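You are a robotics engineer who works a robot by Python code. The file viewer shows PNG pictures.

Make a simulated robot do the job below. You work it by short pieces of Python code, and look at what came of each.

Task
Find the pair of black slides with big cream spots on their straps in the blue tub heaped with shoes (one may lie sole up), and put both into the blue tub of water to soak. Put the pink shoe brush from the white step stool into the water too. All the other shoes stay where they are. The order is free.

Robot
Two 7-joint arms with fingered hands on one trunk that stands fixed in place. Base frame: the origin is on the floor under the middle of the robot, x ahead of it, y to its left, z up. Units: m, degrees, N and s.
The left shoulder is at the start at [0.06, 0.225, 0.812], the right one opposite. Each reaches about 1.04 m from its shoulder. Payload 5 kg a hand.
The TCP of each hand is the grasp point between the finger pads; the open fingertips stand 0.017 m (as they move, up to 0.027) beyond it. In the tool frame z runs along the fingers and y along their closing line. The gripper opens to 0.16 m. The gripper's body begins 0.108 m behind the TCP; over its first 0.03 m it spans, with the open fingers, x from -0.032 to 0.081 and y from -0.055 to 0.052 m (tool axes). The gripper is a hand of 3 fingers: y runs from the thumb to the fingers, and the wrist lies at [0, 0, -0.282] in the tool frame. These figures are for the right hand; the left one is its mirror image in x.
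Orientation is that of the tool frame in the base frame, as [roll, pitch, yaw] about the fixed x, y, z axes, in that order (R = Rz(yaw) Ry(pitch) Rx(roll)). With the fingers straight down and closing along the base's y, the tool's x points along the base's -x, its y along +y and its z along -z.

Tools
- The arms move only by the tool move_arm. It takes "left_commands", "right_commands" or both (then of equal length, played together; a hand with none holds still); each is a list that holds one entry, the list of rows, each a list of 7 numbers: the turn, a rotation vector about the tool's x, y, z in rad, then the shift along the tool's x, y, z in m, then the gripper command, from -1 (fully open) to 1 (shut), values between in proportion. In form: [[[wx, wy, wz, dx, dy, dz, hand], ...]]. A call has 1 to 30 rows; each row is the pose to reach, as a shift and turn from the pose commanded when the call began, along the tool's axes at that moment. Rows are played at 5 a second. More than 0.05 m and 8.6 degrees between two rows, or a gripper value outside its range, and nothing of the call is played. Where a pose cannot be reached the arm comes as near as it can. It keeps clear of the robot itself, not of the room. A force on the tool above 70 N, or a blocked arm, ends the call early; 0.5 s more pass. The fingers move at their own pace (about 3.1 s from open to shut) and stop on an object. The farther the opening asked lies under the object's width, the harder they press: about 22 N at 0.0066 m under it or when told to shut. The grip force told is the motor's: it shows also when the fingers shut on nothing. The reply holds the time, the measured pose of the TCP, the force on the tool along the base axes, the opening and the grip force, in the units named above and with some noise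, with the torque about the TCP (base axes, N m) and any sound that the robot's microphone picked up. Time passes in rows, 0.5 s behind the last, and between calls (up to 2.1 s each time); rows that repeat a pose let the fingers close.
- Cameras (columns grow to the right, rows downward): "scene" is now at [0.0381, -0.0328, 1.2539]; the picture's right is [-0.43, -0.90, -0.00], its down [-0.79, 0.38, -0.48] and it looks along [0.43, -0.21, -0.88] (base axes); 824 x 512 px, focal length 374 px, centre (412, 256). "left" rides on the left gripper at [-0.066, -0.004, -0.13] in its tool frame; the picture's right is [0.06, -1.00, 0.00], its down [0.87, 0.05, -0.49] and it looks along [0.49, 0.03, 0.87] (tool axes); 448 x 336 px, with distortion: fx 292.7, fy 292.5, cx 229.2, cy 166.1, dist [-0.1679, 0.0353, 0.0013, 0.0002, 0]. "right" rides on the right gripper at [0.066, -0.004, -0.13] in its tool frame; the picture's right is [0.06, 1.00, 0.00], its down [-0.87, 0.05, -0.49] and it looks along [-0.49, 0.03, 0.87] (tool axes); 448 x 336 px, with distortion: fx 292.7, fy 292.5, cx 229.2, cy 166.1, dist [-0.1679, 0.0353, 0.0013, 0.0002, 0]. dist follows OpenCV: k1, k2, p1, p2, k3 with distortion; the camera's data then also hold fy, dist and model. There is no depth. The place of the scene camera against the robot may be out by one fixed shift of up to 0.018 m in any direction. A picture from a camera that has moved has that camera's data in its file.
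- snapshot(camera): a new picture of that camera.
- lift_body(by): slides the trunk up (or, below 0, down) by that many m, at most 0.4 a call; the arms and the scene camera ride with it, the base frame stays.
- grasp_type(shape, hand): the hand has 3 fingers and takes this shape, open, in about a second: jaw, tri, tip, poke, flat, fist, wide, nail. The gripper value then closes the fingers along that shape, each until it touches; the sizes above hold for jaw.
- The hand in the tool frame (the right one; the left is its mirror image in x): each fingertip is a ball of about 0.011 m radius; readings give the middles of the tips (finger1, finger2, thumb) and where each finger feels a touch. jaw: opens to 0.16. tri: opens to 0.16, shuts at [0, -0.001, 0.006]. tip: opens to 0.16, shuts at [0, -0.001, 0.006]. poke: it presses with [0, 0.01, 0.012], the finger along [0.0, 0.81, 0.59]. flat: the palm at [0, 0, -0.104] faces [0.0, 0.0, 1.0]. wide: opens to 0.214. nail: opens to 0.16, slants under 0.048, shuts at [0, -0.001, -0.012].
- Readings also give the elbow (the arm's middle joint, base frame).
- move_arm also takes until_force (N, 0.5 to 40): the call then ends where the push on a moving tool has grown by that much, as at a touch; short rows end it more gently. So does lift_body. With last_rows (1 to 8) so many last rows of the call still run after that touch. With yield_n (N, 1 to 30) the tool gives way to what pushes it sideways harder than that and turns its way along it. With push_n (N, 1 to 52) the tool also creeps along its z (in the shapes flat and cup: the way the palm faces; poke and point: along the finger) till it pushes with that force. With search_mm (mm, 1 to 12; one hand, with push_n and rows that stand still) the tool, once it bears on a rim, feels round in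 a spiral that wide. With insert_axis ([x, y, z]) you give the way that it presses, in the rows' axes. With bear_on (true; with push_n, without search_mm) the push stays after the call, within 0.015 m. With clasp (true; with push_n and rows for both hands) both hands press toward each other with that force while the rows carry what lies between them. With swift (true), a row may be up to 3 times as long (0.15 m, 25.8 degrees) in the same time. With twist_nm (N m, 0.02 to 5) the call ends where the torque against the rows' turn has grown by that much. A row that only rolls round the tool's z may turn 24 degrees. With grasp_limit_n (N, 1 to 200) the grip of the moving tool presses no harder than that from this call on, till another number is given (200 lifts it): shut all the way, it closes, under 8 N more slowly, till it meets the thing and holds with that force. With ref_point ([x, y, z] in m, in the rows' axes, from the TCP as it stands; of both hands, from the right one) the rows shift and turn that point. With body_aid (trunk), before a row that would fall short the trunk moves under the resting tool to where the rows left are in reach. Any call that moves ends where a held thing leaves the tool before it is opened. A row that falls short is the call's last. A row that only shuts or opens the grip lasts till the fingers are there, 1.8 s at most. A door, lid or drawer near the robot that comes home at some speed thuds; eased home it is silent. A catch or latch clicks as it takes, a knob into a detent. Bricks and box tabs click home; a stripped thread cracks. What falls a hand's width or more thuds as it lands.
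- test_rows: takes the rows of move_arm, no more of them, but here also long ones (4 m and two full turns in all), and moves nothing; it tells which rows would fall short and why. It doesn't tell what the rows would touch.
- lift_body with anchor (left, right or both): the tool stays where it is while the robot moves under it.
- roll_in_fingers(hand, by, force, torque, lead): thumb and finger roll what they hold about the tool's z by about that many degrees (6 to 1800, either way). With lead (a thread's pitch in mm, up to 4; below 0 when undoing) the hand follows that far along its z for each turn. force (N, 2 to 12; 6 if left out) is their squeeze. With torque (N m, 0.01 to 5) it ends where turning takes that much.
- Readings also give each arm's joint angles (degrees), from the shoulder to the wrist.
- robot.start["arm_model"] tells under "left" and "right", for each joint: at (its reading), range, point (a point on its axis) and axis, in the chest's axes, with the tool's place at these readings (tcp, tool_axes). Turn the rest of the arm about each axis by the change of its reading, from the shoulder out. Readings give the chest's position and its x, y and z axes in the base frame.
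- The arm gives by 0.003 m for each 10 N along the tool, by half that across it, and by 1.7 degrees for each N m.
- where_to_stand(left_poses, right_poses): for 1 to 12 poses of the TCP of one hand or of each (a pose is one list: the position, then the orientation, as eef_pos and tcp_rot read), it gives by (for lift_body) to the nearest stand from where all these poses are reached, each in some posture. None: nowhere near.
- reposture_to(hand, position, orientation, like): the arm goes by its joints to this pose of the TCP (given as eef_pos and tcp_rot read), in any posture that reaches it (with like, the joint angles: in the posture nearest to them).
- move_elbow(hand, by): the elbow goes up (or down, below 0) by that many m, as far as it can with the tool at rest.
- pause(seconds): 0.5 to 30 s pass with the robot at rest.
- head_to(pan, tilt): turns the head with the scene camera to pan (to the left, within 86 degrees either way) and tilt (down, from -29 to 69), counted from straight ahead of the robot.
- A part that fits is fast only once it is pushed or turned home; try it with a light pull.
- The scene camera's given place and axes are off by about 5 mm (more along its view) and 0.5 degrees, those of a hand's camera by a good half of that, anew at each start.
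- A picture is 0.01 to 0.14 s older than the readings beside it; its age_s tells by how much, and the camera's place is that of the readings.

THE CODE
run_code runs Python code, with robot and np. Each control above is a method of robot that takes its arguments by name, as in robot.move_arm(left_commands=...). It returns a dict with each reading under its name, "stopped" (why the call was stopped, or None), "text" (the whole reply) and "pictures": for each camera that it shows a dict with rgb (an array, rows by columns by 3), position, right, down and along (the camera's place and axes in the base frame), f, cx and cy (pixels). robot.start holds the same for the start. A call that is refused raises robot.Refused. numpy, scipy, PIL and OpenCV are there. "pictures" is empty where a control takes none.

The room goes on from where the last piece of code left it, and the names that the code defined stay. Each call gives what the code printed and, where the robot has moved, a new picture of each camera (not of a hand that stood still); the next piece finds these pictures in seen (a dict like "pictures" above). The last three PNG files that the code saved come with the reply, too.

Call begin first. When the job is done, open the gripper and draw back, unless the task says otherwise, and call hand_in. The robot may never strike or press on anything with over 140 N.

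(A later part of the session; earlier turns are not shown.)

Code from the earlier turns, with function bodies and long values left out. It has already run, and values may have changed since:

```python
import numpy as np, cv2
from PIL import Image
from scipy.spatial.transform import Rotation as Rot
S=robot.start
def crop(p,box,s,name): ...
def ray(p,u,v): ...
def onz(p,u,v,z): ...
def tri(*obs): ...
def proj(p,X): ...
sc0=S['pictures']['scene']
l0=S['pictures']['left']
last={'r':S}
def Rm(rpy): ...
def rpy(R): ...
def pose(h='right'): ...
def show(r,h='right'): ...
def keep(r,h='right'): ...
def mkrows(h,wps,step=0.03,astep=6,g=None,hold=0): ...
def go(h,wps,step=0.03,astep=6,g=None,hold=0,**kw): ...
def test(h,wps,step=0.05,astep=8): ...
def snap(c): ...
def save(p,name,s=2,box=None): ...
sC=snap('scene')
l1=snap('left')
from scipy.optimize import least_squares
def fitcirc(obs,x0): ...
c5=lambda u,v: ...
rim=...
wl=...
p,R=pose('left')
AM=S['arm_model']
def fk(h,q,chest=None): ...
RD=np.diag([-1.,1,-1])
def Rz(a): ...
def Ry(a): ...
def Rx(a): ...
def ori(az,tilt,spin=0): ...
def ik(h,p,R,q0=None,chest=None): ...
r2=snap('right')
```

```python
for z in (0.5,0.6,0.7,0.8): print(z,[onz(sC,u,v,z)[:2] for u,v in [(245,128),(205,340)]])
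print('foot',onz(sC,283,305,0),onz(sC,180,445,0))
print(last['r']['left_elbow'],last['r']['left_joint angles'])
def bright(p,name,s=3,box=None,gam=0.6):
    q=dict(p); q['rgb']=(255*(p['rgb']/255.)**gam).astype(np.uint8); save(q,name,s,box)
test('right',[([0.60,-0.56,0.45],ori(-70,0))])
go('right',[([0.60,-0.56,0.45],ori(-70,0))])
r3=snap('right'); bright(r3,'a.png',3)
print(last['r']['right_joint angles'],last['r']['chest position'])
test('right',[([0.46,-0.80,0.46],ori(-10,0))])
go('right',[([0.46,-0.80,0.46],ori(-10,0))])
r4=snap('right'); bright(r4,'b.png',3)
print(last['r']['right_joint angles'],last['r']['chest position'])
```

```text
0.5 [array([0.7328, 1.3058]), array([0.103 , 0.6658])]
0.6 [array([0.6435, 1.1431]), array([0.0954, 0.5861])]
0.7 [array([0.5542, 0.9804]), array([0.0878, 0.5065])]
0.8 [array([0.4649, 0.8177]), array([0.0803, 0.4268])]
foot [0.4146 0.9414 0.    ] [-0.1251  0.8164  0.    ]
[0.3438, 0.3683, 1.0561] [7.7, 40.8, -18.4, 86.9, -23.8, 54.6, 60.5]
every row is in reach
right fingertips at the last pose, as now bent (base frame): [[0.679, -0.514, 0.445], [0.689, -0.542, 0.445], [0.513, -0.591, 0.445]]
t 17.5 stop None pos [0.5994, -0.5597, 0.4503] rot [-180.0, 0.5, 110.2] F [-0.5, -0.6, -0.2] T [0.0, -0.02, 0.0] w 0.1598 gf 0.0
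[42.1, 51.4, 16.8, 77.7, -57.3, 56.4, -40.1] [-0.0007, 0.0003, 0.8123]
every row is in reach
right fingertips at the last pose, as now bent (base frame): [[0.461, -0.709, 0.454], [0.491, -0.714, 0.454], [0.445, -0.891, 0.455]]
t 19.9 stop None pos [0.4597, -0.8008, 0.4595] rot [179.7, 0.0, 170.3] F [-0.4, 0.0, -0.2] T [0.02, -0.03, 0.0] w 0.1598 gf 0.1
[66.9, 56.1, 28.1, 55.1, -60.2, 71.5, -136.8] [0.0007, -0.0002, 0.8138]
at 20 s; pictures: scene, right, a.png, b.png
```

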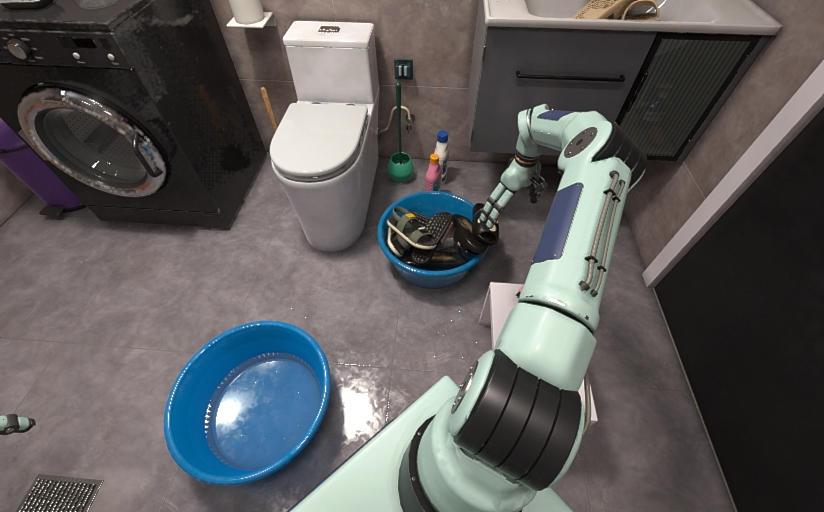

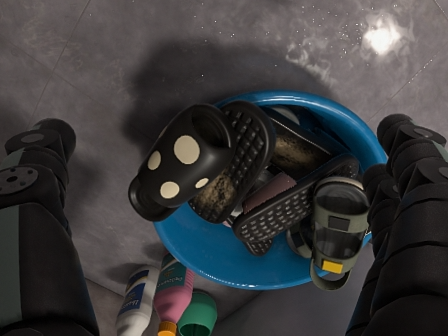

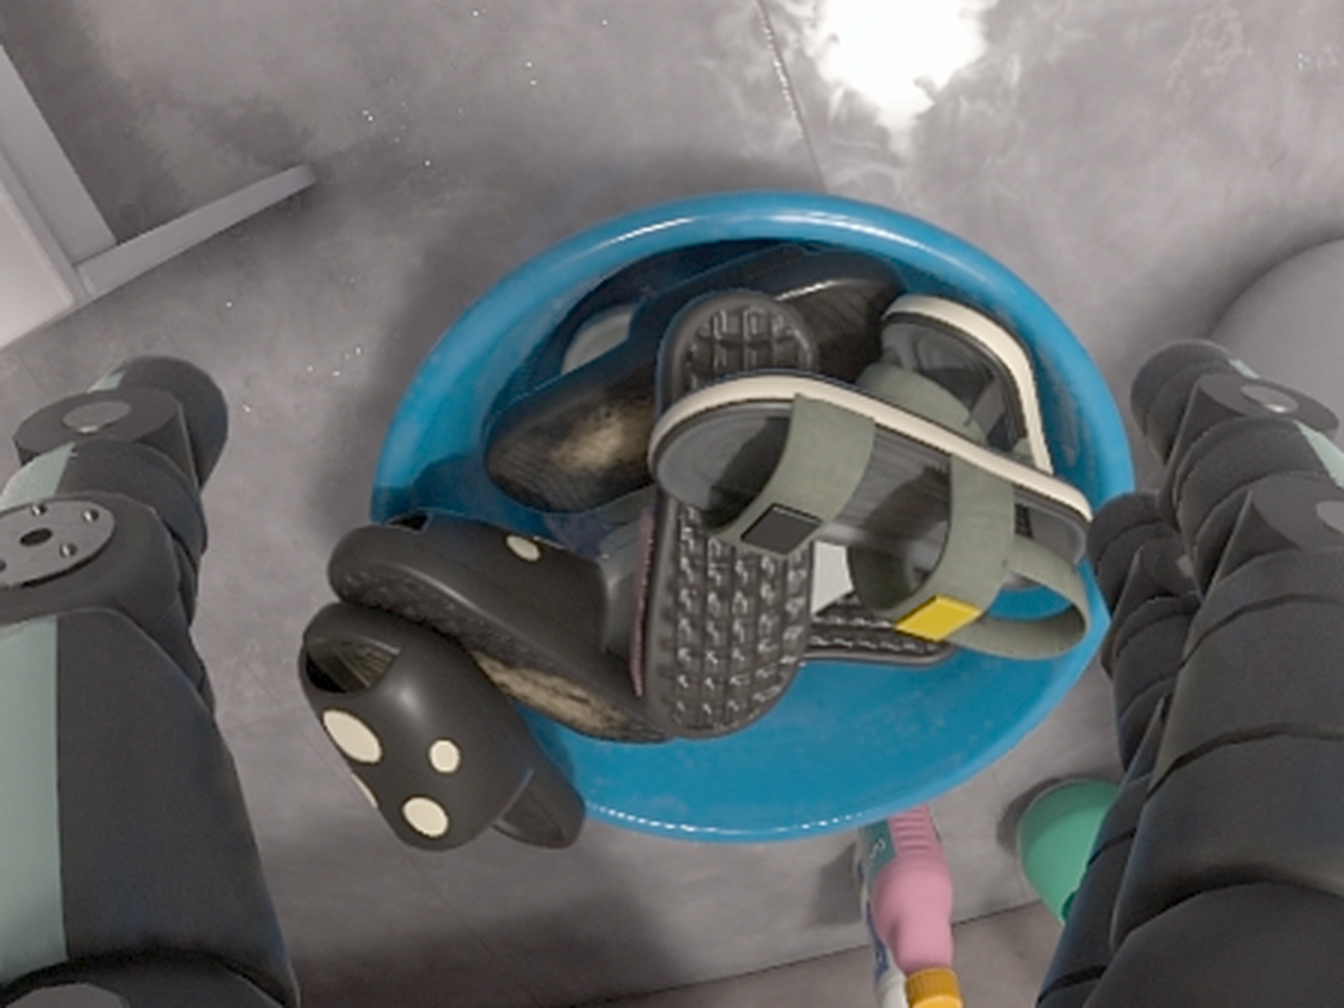

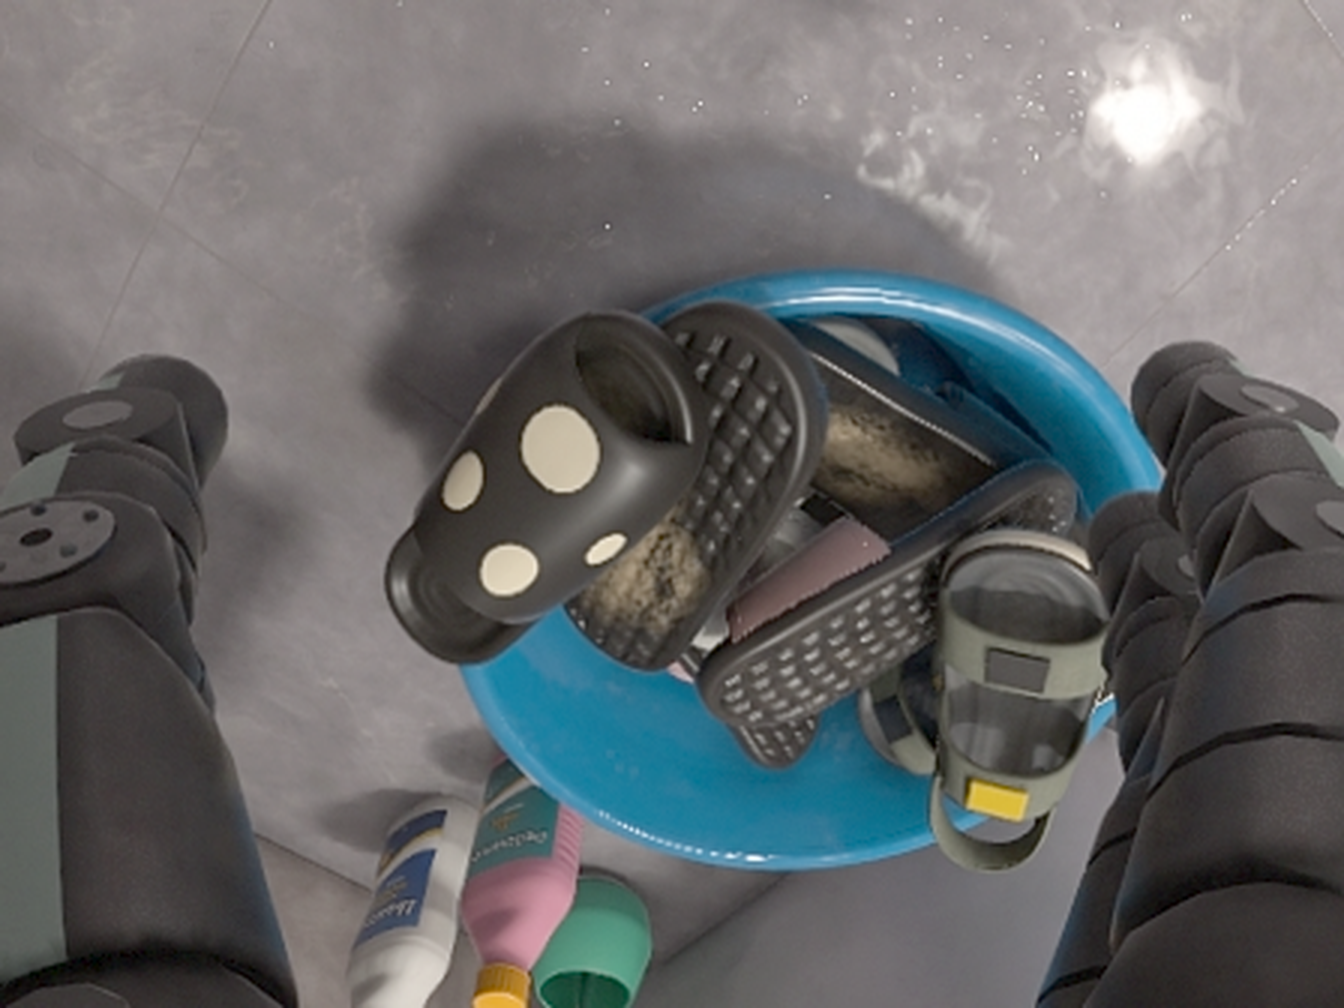

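```python
T=lambda *o: tri(*[(p,u/3,v/3) for p,u,v in o])
print('big',T((r2,338,485),(r3,352,736),(r4,560,448)))
print('rear',T((r2,342,591),(r3,425,817),(r4,509,570)))
print('small',T((r2,406,552),(r3,444,756),(r4,606,549)))
print('outer',T((r2,291,533),(r4,462,480)))
print('toe open corner in',T((r2,437,445),(r3,399,650),(r4,690,442)))
print('toe open corner out',T((r2,328,398),(r4,577,348)))
print('heel',T((r2,385,680),(r3,570,840),(r4,410,635)))
print('toe',T((r2,385,365),(r3,315,615),(r4,655,330)))
print('B spot',T((r2,579,430),(r3,523,547)))
print('B toe',T((r2,455,322),(r3,330,570),(r4,760,308)))
print('B heel',T((r2,530,642),(r3,660,735),(r4,610,655)))
rim2=[(p,u/3,v/3) for p,u,v in [(r2,690,230),(r2,1022,520),(r2,680,806),(r2,900,295),(r2,500,755),(r2,520,270),(r3,770,190),(r3,372,490),(r3,760,842),(r3,1132,470),(r3,1000,250),(r3,480,295),(r4,840,268),(r4,780,870),(r4,520,775),(r4,1080,370)]]
print('rim',fitcirc(rim2,[.72,-.74,.2,.2]))
```

```text
big (array([ 0.546 , -0.8603,  0.266 ]), [0.0011, 0.0005, 0.0011])
rear (array([ 0.5951, -0.8903,  0.2778]), [0.0009, 0.0003, 0.0011])
small (array([ 0.5934, -0.8483,  0.2708]), [0.0006, 0.0005, 0.0011])
outer (array([ 0.5603, -0.9078,  0.2572]), [0.001, 0.001])
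toe open corner in (array([ 0.5553, -0.8076,  0.2515]), [0.0005, 0.0012, 0.0017])
toe open corner out (array([ 0.5113, -0.8504,  0.2403]), [0.0024, 0.0024])
heel (array([ 0.7033, -0.9882,  0.1822]), [0.0087, 0.0041, 0.0053])
toe (array([ 0.5091, -0.8161,  0.2368]), [0.0026, 0.0016, 0.0025])
B spot (array([ 0.5947, -0.751 ,  0.2118]), [0.0002, 0.0002])
B toe (array([ 0.5073, -0.7731,  0.2425]), [0.0063, 0.007, 0.0034])
B heel (array([ 0.7219, -0.8707,  0.1844]), [0.0036, 0.0034, 0.0027])
rim (array([ 0.731 , -0.7532,  0.1719,  0.2224]), np.float64(0.006783478154635231))
at 20 s; pictures: none, as the robot has not moved
```

```python
keep(robot.lift_body(by=-0.17,anchor='right'))
print(last['r']['chest position'],last['r']['right_joint angles'],last['r']['right_elbow'],last['r']['left_elbow'],last['r']['left_eef_pos'])
for w in [([0.57,-0.86,0.40],ori(-40,0)),([0.58,-0.87,0.25],ori(-40,0)),([0.58,-0.87,0.25],ori(-40,10)),([0.58,-0.87,0.25],ori(-40,20))]:
    print(ik('right',np.array(w[0]),w[1]))
test('right',[([0.55,-0.84,0.40],ori(-40,0))])
```

```text
t 23.0 stop None pos [0.4599, -0.8009, 0.4603] rot [179.9, 0.0, 170.0] F [0.7, -0.7, -0.3] T [0.02, -0.01, 0.01] w 0.1598 gf 0.1
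[0.0005, -0.0006, 0.6418] [64.5, 42.6, 28.2, 54.0, -59.7, 88.0, -145.4] [0.2005, -0.5643, 0.8076] [0.3451, 0.3706, 0.8889] [0.618, 0.4496, 0.3909]
(array([  52.,   67.,   28.,   12.,  -71.,   99., -128.]), np.float64(40.7))
(array([  53.,   77.,   20.,   12.,  -57.,   82., -121.]), np.float64(56.1))
(array([  55.,   78.,   27.,   12.,  -59.,   75., -119.]), np.float64(22.0))
(array([  61.,   70.,   28.,   34.,  -56.,   54., -105.]), np.float64(0.0))
right hand would fall short: row 3, 4 (row 3: the arm is stretched; short by 0.01 m and 3.0 degrees; no clear posture reaches the last pose from here; it does with the tool turned by [-19.0, -23.0, 0.0] degrees about the base axes; with body_aid the robot looks for a place from which the rows are in reach)
right fingertips at the last pose, as now bent (base frame): [[0.596, -0.761, 0.394], [0.619, -0.78, 0.394], [0.491, -0.91, 0.395]]
at 23 s; pictures: scene, left
```

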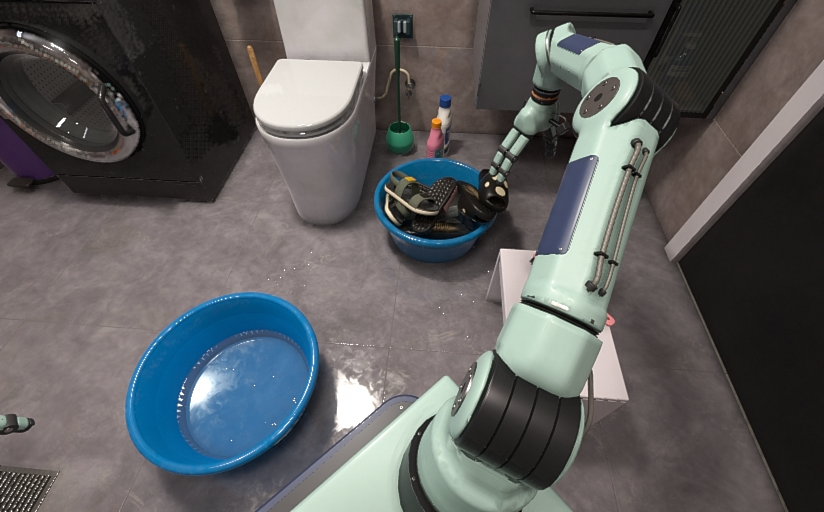

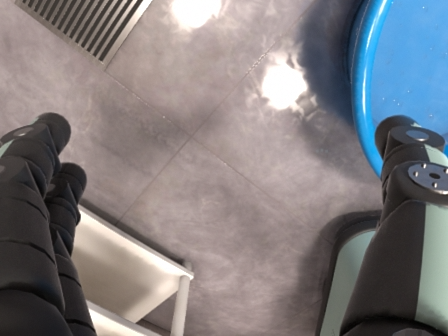

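```python
V=[([0.52,-0.81,0.37],ori(-40,3)),([0.44,-0.92,0.37],ori(-40,12,45)),([0.60,-0.70,0.39],ori(-60,5,-30))]
for w in V: print(ik('right',np.array(w[0]),w[1]))
go('right',[V[0]]); r5=snap('right'); bright(r5,'a.png',3); print(last['r']['right_joint angles'])
go('right',[V[1]]); r6=snap('right'); bright(r6,'b.png',3); print(last['r']['right_joint angles'])
go('right',[([0.52,-0.81,0.40],ori(-45,8)),V[2]]); r7=snap('right'); bright(r7,'c.png',3); print(last['r']['right_joint angles'])
```

```text
(array([  59.,   55.,   25.,   44.,  -59.,   81., -112.]), np.float64(0.0))
(array([  72.,   56.,   33.,   39.,  -58.,   73., -166.]), np.float64(0.0))
(array([ 46.,  48.,  16.,  59., -55.,  72., -43.]), np.float64(0.0))
t 24.6 stop None pos [0.5195, -0.8096, 0.3699] rot [179.9, 2.9, 139.9] F [-0.1, -0.3, 0.3] T [-0.04, 0.02, 0.03] w 0.1598 gf 0.0
[58.3, 54.6, 23.1, 43.5, -57.4, 80.9, -112.2]
t 26.8 stop None pos [0.441, -0.9192, 0.3695] rot [-171.3, 8.7, -174.1] F [-0.2, 0.8, -0.6] T [0.0, -0.01, 0.0] w 0.1598 gf 0.2
[71.4, 55.9, 31.4, 39.2, -55.8, 72.5, -166.5]
t 30.6 stop None pos [0.5999, -0.7016, 0.3905] rot [177.9, 4.2, 90.0] F [0.0, 0.3, 0.2] T [0.0, 0.02, 0.01] w 0.1598 gf 0.0
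[45.8, 48.6, 16.1, 57.8, -54.5, 72.5, -44.1]
at 31 s; pictures: scene, right, a.png, b.png, c.png
```

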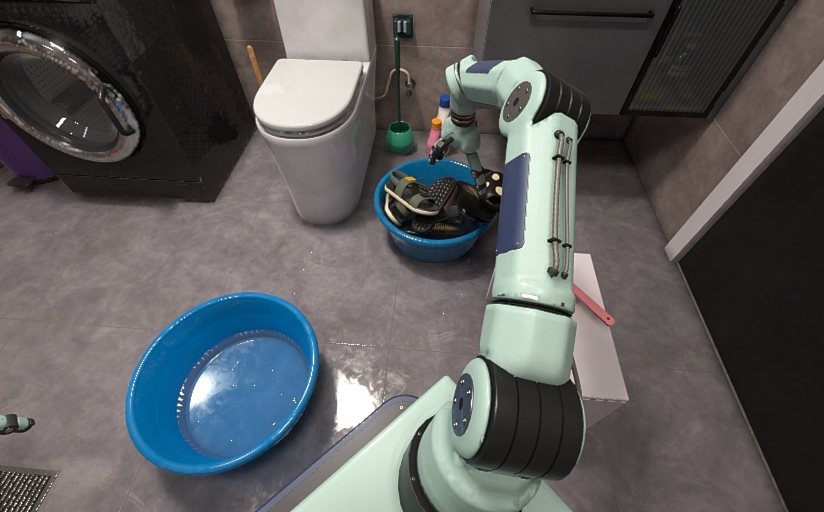

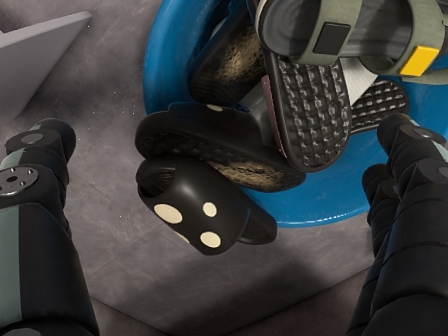

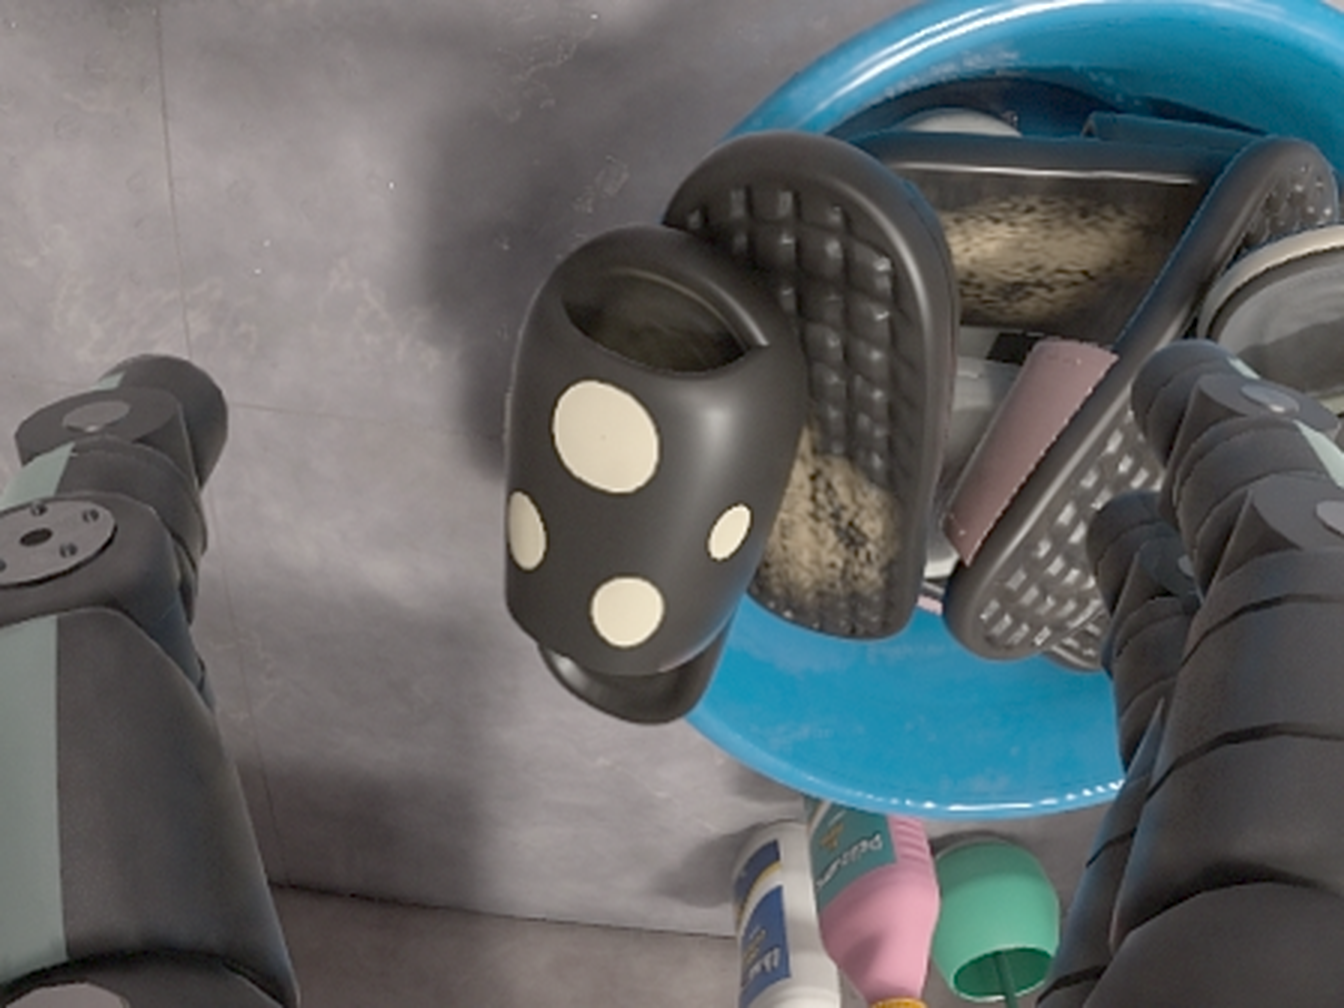

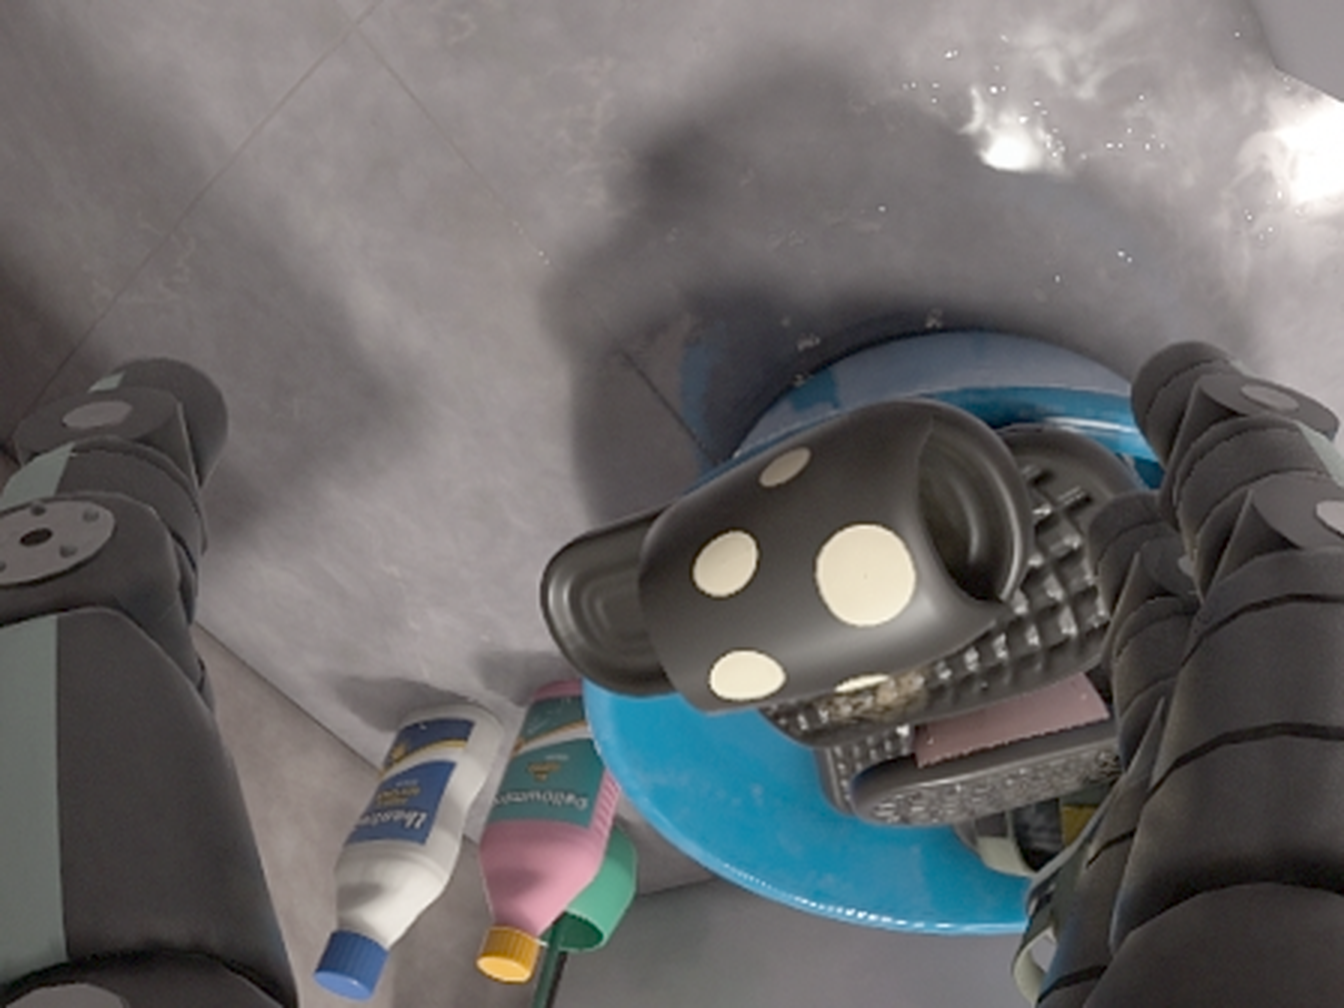

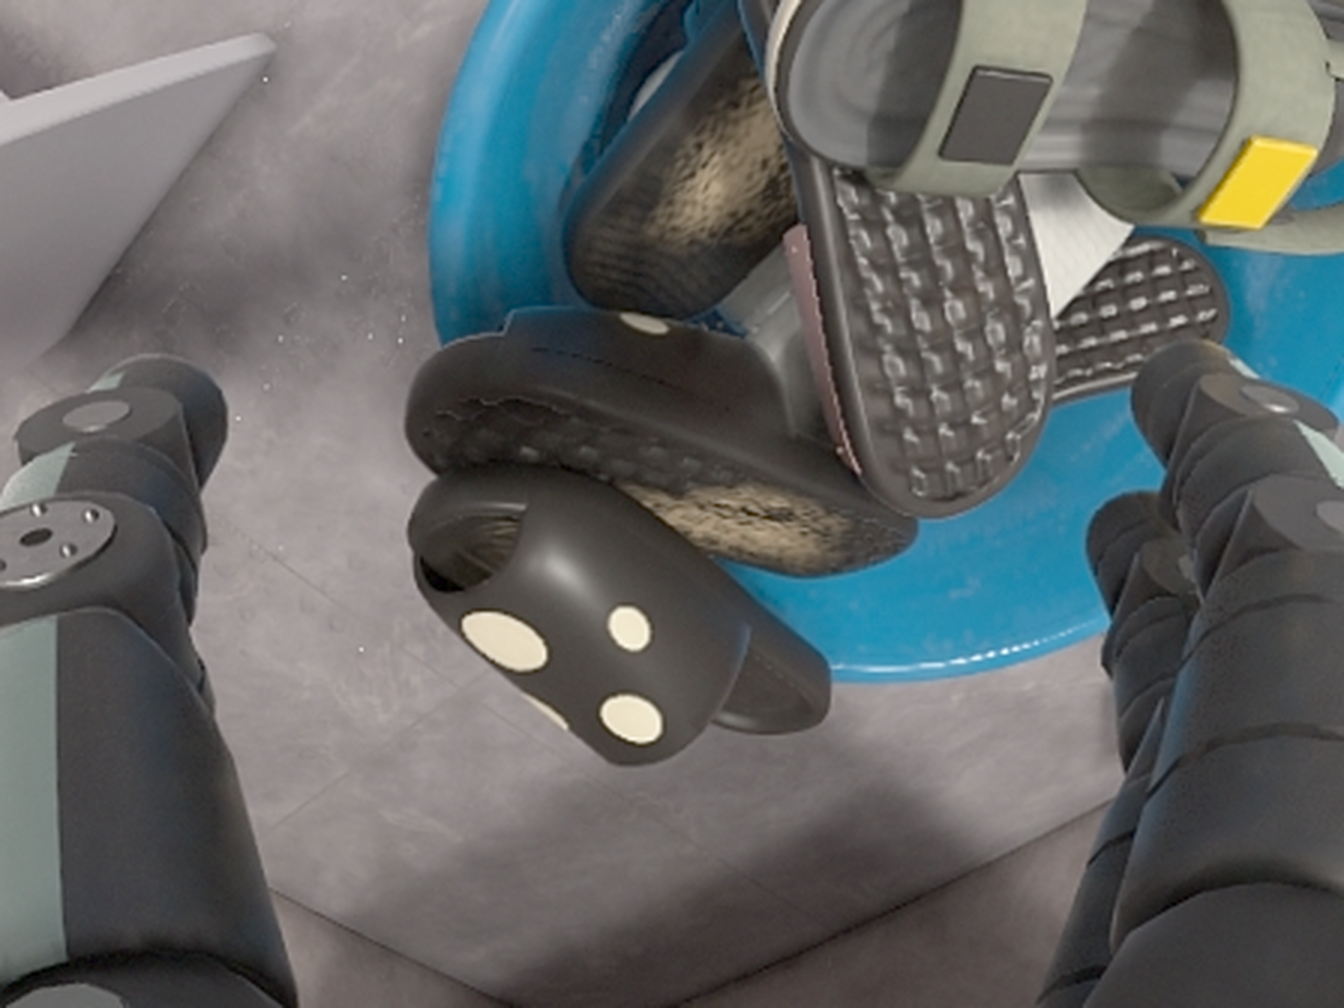

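```python
silA=[(r5,[(640,224),(690,232),(740,260),(785,305),(805,360),(803,410),(785,480),(762,560),(740,605),(720,650),(710,685),(685,715),(650,723),(600,712),(560,685),(538,645),(515,622),(505,590),(506,500),(505,420),(515,350),(535,295),(570,250),(605,230)]),
(r6,[(900,400),(950,404),(995,432),(1022,480),(1031,535),(1020,590),(1000,622),(940,660),(880,688),(790,705),(715,714),(690,705),(672,692),(630,695),(590,683),(555,650),(541,600),(550,560),(580,535),(660,510),(720,475),(790,435),(850,408)]),
(r7,[(410,520),(420,490),(450,470),(520,465),(590,472),(640,505),(700,555),(760,605),(815,655),(832,690),(825,715),(795,733),(745,733),(715,722),(685,748),(640,767),(610,760),(565,730),(520,697),(470,655),(435,615),(413,575)]),
(r4,[(590,310),(635,315),(675,345),(700,390),(707,440),(695,485),(655,530),(600,575),(560,605),(525,625),(500,650),(455,663),(420,650),(392,615),(386,575),(395,545),(415,520),(430,480),(470,420),(510,365),(550,328)]),
(r3,[(340,603),(390,612),(440,635),(470,665),(510,710),(545,750),(575,790),(585,820),(575,845),(545,848),(515,840),(495,826),(470,843),(435,851),(405,840),(370,805),(335,755),(310,705),(299,660),(305,625)]),
(r2,[(380,365),(420,378),(455,410),(472,460),(468,510),(455,560),(440,600),(432,635),(415,670),(385,682),(350,672),(325,645),(318,625),(290,608),(279,580),(284,520),(292,460),(305,415),(335,378)])]
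def hull(sil,P,dil=5):
    ok=np.ones(len(P),bool)
    for p,poly in sil:
        m=np.zeros((1008,1344),np.uint8); cv2.fillPoly(m,[np.array(poly,np.int32)],1); m=cv2.dilate(m,np.ones((dil,dil),np.uint8))
        idx=np.where(ok)[0]
        uv=(proj(p,P[idx])*3).round().astype(int); ins=(uv[:,0]>=0)&(uv[:,0]<1344)&(uv[:,1]>=0)&(uv[:,1]<1008)
        v=np.zeros(len(idx),bool); v[ins]=m[uv[ins,1],uv[ins,0]]>0; ok[idx]=v
    return ok
oA=np.array([0.59,-0.88,0]); FA=Rz(-42)
a=np.arange(-0.14,0.2,0.003);b=np.arange(-0.09,0.09,0.002);c=np.arange(0.12,0.32,0.002)
G=np.stack(np.meshgrid(a,b,c,indexing='ij'),-1); P=G.reshape(-1,3)@FA.T+oA
H=hull(silA,P).reshape(G.shape[:3])
pts={'big':T((r5,605,436),(r6,865,574),(r7,505,642)),'rear':T((r5,627,611),(r6,747,676),(r7,632,719)),'small':T((r5,730,532),(r6,864,683),(r7,630,628)),'outer':T((r5,526,530),(r6,726,564)),
'tin':T((r5,768,346),(r6,1010,602),(r7,530,503)),'tout':T((r5,562,298),(r6,935,418)),'out2':T((r6,785,466),(r4,488,398)),'Bspot':T((r7,645,323),(r3,523,547),(r2,579,430))}
for k,v in pts.items(): print(k,v,FA.T@(v[0]-oA))
try:
    import matplotlib; matplotlib.use('Agg'); import matplotlib.pyplot as plt; print('mpl')
except Exception as e: print(e)
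def panel(M,xs,ys,title,s=2500):
    W=int((xs[-1]-xs[0])*s);Hh=int((ys[-1]-ys[0])*s)
    im=cv2.resize((M.T[::-1]*150+60).astype(np.uint8),(W,Hh),interpolation=cv2.INTER_NEAREST); im=cv2.cvtColor(im,cv2.COLOR_GRAY2RGB)
    for x in np.arange(np.ceil(xs[0]/.02)*.02,xs[-1],.02):
        u=int((x-xs[0])*s); cv2.line(im,(u,0),(u,Hh),(90,90,255),1); cv2.putText(im,'%d'%round(x*100),(u+1,Hh-3),0,.4,(255,255,0),1)
    for y in np.arange(np.ceil(ys[0]/.02)*.02,ys[-1],.02):
        v=Hh-int((y-ys[0])*s); cv2.line(im,(0,v),(W,v),(90,90,255),1); cv2.putText(im,'%d'%round(y*100),(1,v-2),0,.4,(255,255,0),1)
    cv2.putText(im,title,(40,20),0,.6,(0,255,0),2); return im
Image.fromarray(np.vstack([panel(H.any(2),a,b,'top'),panel(H.any(1),a,c,'side')])).save('a.png')
Image.fromarray(np.vstack([np.hstack([panel(H[np.argmin(abs(a-x))],b,c,'a=%.2f'%x) for x in xs]) for xs in [(-.07,-.04,-.02),(0,.02,.1)]])).save('b.png')
```

```text
big (array([ 0.5455, -0.8602,  0.2662]), [0.0009, 0.0021, 0.0013]) [-0.0463 -0.0151  0.2662]
rear (array([ 0.595 , -0.8902,  0.2769]), [0.0005, 0.0019, 0.0013]) [ 0.0106 -0.0042  0.2769]
small (array([ 0.5932, -0.8479,  0.2704]), [0.0004, 0.0018, 0.0016]) [-0.0191  0.026   0.2704]
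outer (array([ 0.5603, -0.9063,  0.2596]), [0.0016, 0.0016]) [-0.0045 -0.0394  0.2596]
tin (array([ 0.5556, -0.8054,  0.2531]), [0.0014, 0.0017, 0.0021]) [-0.0755  0.0324  0.2531]
tout (array([ 0.508 , -0.8507,  0.231 ]), [0.004, 0.004]) [-0.0805 -0.0331  0.231 ]
out2 (array([ 0.5327, -0.8943,  0.2366]), [0.0004, 0.0004]) [-0.033  -0.049   0.2366]
Bspot (array([ 0.5942, -0.7499,  0.213 ]), [0.001, 0.0003, 0.0009]) [-0.0839  0.0995  0.213 ]
No module named 'matplotlib'
at 31 s; pictures: a.png, b.png
```

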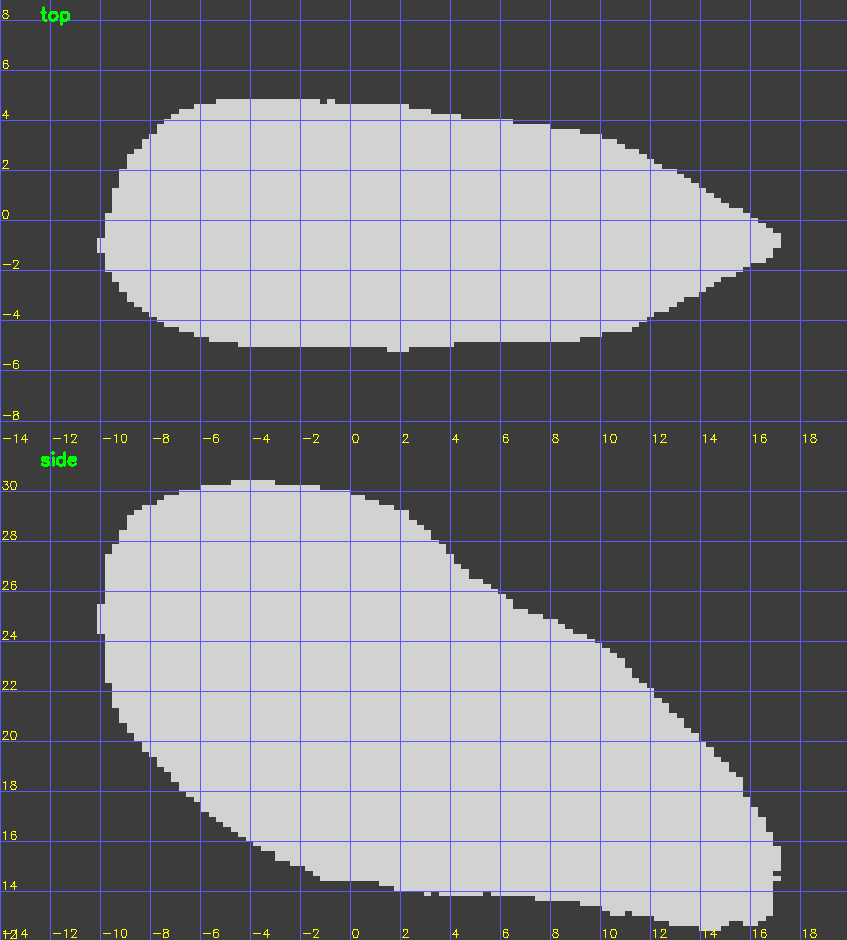

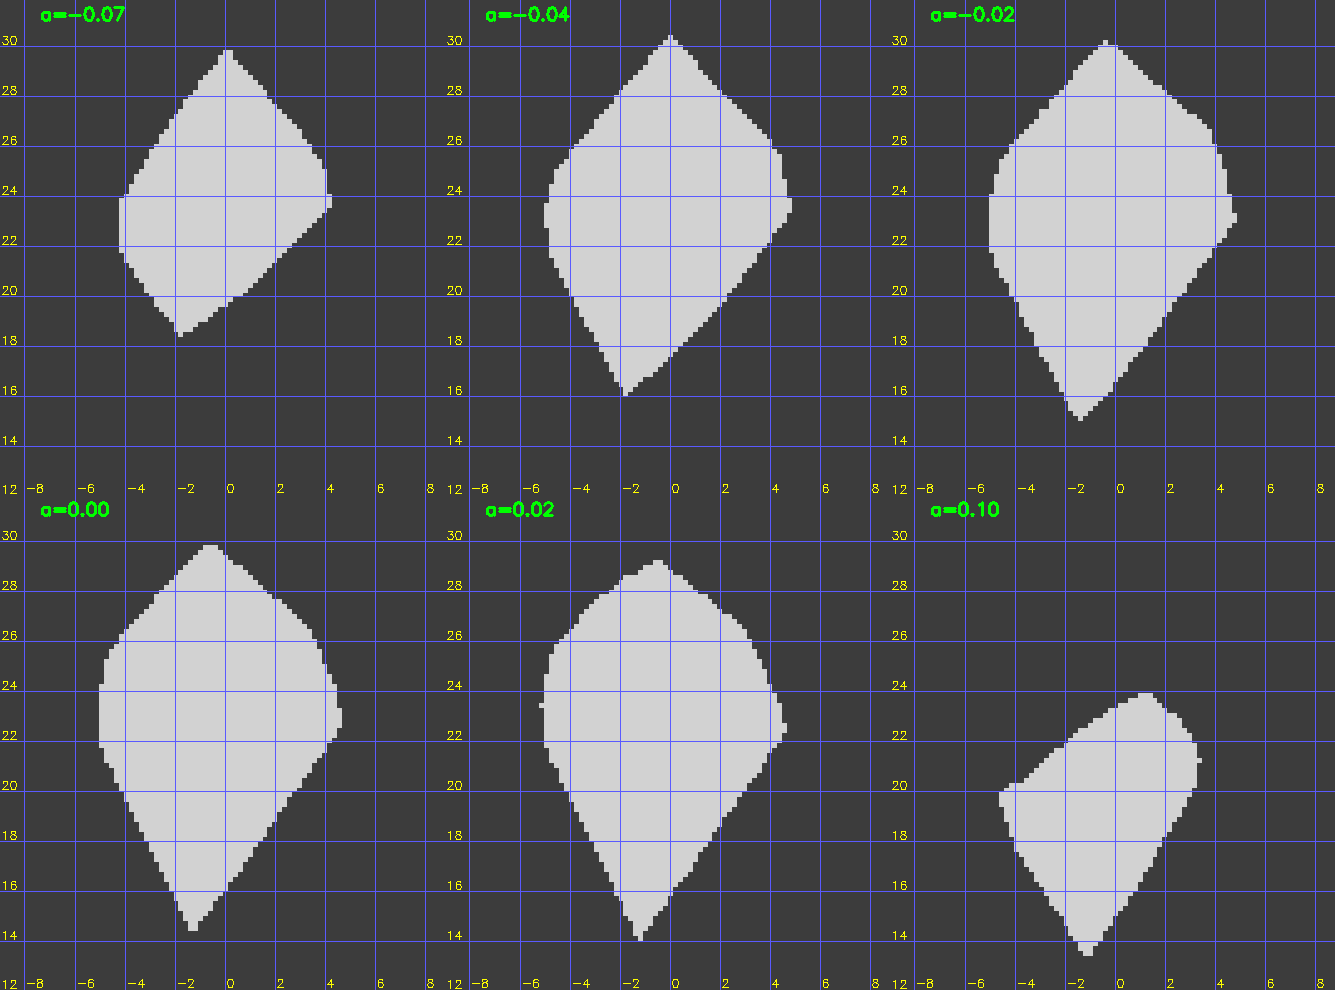

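```python
from scipy.ndimage import map_coordinates,gaussian_filter
def gray(p): 
    g=(p['rgb'].astype(float).mean(2)/255)**0.6; return gaussian_filter(g,0.6)-gaussian_filter(g,4)
def rays(p,uv):
    K=np.array([[p['f'],0,p['cx']],[0,p['fy'],p['cy']],[0,0,1]])
    xy=cv2.undistortPoints(np.array(uv,float)[:,None],K,np.array(p['dist']))[:,0]
    return xy[:,:1]*p['right']+xy[:,1:]*p['down']+p['along']
def samp(p,g,X):
    uv=proj(p,X); return map_coordinates(g,[uv[:,1],uv[:,0]],order=1)
def ncc(a,b):
    a=a-a.mean();b=b-b.mean(); return a@b/np.sqrt((a@a)*(b@b)+1e-12)
def sweep(ref,u,v,others,n=(0,0,1),w=6,zs=np.arange(0.05,0.32,0.001)):
    uv=np.array([(u+i,v+j) for i in range(-w,w+1) for j in range(-w,w+1)],float)
    D=rays(ref,uv); a=map_coordinates(gray(ref),[uv[:,1],uv[:,0]],order=1); gs=[gray(o) for o in others]; n=np.array(n,float)
    sc=[]
    for z in zs:
        X0=onz(ref,u,v,z); X=ref['position']+D*(((X0-ref['position'])@n)/(D@n))[:,None]
        sc.append(np.mean([ncc(a,samp(o,g,X)) for o,g in zip(others,gs)]))
    i=int(np.argmax(sc)); return onz(ref,u,v,zs[i]),round(sc[i],2)
nB=FA@np.array([0.2,-0.55,0.8])
for u,v in [(840,520),(850,570),(820,480),(860,440),(850,380),(850,310),(830,250),(760,215),(870,605),(800,570)]:
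    X,s=sweep(r5,u/3,v/3,[r4,r2],nB,zs=np.arange(.13,.29,.001)); X2,s2=sweep(r5,u/3,v/3,[r7],nB,zs=np.arange(.13,.29,.001)); print((u,v),FA.T@(X-oA),s,FA.T@(X2-oA),s2)
```

```text
(840, 520) [0.0072 0.0735 0.217 ] 0.64 [0.0085 0.074  0.215 ] 0.62
(850, 570) [0.034  0.0835 0.212 ] 0.6 [0.0355 0.0841 0.21  ] 0.51
(820, 480) [-0.0103  0.0624  0.218 ] 0.75 [0.0142 0.0721 0.176 ] 0.46
(860, 440) [-0.033   0.0716  0.227 ] 0.73 [-0.0221  0.0773  0.206 ] 0.75
(850, 380) [-0.0587  0.0618  0.235 ] 0.66 [-0.057   0.0628  0.231 ] 0.64
(850, 310) [-0.0842  0.0563  0.24  ] 0.72 [-0.088   0.0538  0.251 ] 0.58
(830, 250) [-0.1024  0.0468  0.241 ] 0.73 [-0.1054  0.0447  0.252 ] 0.63
(760, 215) [-0.1084  0.0257  0.232 ] 0.74 [-0.0848  0.0359  0.134 ] 0.49
(870, 605) [0.056  0.0976 0.206 ] 0.69 [0.0647 0.1014 0.195 ] 0.55
(800, 570) [0.0484 0.0671 0.195 ] 0.74 [0.0484 0.0671 0.195 ] 0.53
at 31 s; pictures: none, as the robot has not moved
```

```python
Rb=ori(-1,9.5)
print(ik('right',np.array([0.195,-0.7045,0.31]),Rb))
W=[([0.45,-0.70,0.45],ori(-50,5)),([0.28,-0.705,0.44],ori(-15,8)),([0.18,-0.7045,0.40],Rb)]
test('right',W)
go('right',W,step=0.035,astep=7,g=0.3,hold=3)
print(last['r']['right_fingertips'],last['r']['right_joint angles'])
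r8=snap('right')
def over(p,name,pts,s=3,gam=0.7,box=None):
    im=cv2.resize((255*(p['rgb']/255.)**gam).astype(np.uint8),None,fx=s,fy=s,interpolation=cv2.INTER_CUBIC)
    for i,X in enumerate(pts):
        u,v=proj(p,np.array(X,float))[0]*s; cv2.circle(im,(int(u),int(v)),5,(0,255,0),1); cv2.putText(im,str(i),(int(u)+6,int(v)),0,.5,(0,255,0),1)
    if box: im=im[box[1]*s:box[3]*s,box[0]*s:box[2]*s]
    Image.fromarray(im).save(name)
over(r8,'a.png',[(0.195,-0.7045,0.303),(0.298,-0.7068,0.319),(0.12,-0.703,0.29)],2)
```

```text
(array([ 120.,   37.,   54.,  112.,  -61.,   36., -136.]), np.float64(0.0))
every row is in reach
right fingertips at the last pose, as now bent (base frame): [[0.168, -0.613, 0.389], [0.198, -0.614, 0.394], [0.179, -0.795, 0.393]]
t 34.4 stop None pos [0.1808, -0.7043, 0.3979] rot [-179.8, 9.8, 178.7] F [-1.3, 0.2, 0.0] T [0.0, 0.02, 0.01] w 0.0569 gf 0.1
[[0.0147, 0.0379, 0.0062], [-0.0152, 0.0387, 0.005], [0.0004, -0.0401, 0.0055]] [119.1, 19.7, 46.6, 113.0, -27.1, 36.9, -163.5]
at 34 s; pictures: scene, right, a.png
```

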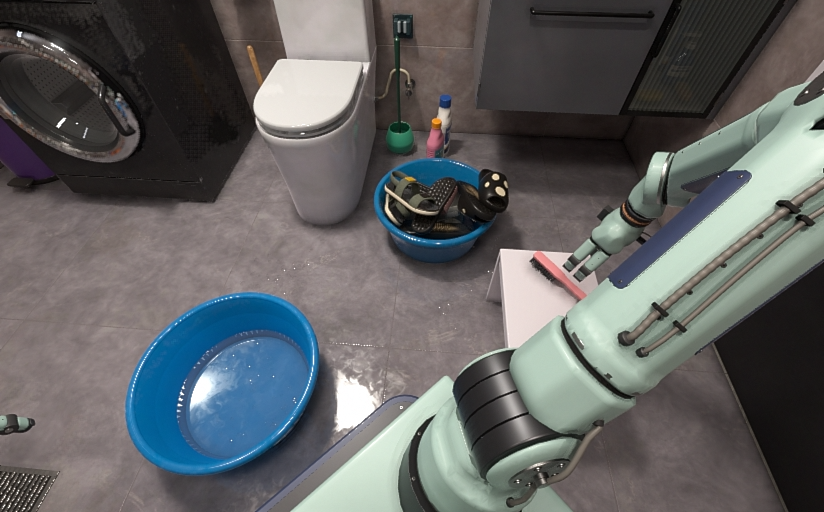

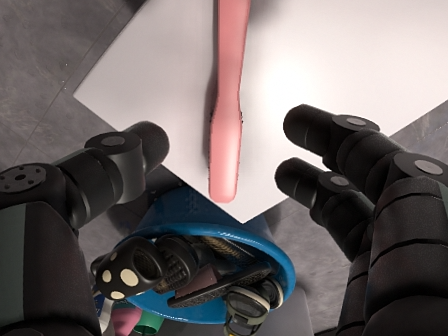

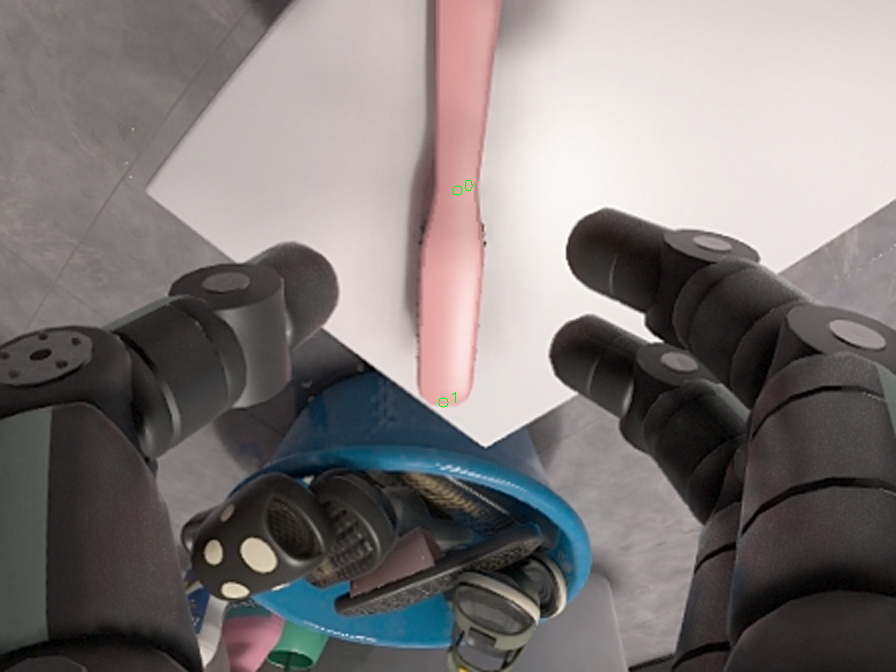

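```python
print('door',onz(seen['scene'],680,265,0),onz(seen['scene'],800,510,0),'elbow',last['r']['right_elbow'])
go('right',[([0.172,-0.7042,0.34],Rb)],step=0.02)
go('right',[([0.179,-0.7042,0.2985],Rb)],step=0.008,until_force=5,hold=1)
r9=snap('right'); save(r9,'a.png',2)
go('right',[(None,None,1.0)],hold=6,grasp_limit_n=14)
print(last['r']['text'])
```

```text
door [ 0.0328 -1.3299  0.    ] [-0.5141 -0.8268  0.    ] elbow [0.0065, -0.4941, 0.9357]
t 35.5 stop None pos [0.1727, -0.7035, 0.34] rot [179.8, 9.5, 179.0] F [0.3, 0.0, 0.8] T [0.0, 0.02, 0.0] w 0.0569 gf 0.1
t 37.6 stop None pos [0.1786, -0.7035, 0.2978] rot [179.9, 9.5, 179.1] F [0.0, -0.2, -0.3] T [0.01, -0.02, 0.0] w 0.0569 gf 0.0
t 40.9 stop None pos [0.1787, -0.7033, 0.298] rot [179.9, 9.5, 179.1] F [-0.6, -1.2, 0.7] T [0.02, -0.01, 0.01] w 0.0163 gf 14.5
    right_touch: [[0.0153, 0.0109, 0.0061], [-0.0149, 0.0114, 0.0059], [0.0, -0.0076, 0.0056]]
time_s: 40.9
left_eef_pos: [0.6182, 0.4484, 0.3915]
left_tcp_rot: [-180.0, 0.0, -179.9]
left_force: [0.6, -0.7, -0.2]
left_mean force: [0.06, -0.05, -0.11]
left_ft_torque: [-0.01, 0.02, -0.01]
left_gripper_width: 0.1599
left_gripper_force: 0.0
left_shape: jaw
left_fingertips: [[-0.0153, 0.0916, 0.0065], [0.0152, 0.0911, 0.0057], [-0.0005, -0.0929, 0.0046]]
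left_joint angles: [8.6, 40.8, -17.0, 86.9, -25.0, 54.5, 61.4]
left_elbow: [0.346, 0.3714, 0.8878]
right_eef_pos: [0.1787, -0.7033, 0.298]
right_tcp_rot: [179.9, 9.5, 179.1]
right_force: [-0.6, -1.2, 0.7]
right_mean force: [-0.12, 0.06, 0.06]
right_ft_torque: [0.02, -0.01, 0.01]
right_gripper_width: 0.0163
right_gripper_force: 14.5
right_shape: jaw
right_fingertips: [[0.0144, 0.02, 0.0066], [-0.0147, 0.0203, 0.0062], [-0.0001, -0.0171, 0.0043]]
right_touch: [[0.0153, 0.0109, 0.0061], [-0.0149, 0.0114, 0.0059], [0.0, -0.0076, 0.0056]]
right_joint angles: [108.2, 30.9, 34.6, 111.8, -35.7, 26.4, -153.3]
right_elbow: [0.0052, -0.5517, 0.8739]
right joints allow a turn about the tool's z of: [360.0, -40.0]
trunk travel left (down, up): [-0.03, 0.56]
chest position: [0.0005, -0.0006, 0.6421]
chest axes: [[1.0, 0.0, -0.0001], [0.0, 1.0, 0.0001], [0.0001, -0.0001, 1.0]]
head pan, tilt: [-39.9, 52.1]
at 41 s; pictures: scene, right, a.png
```

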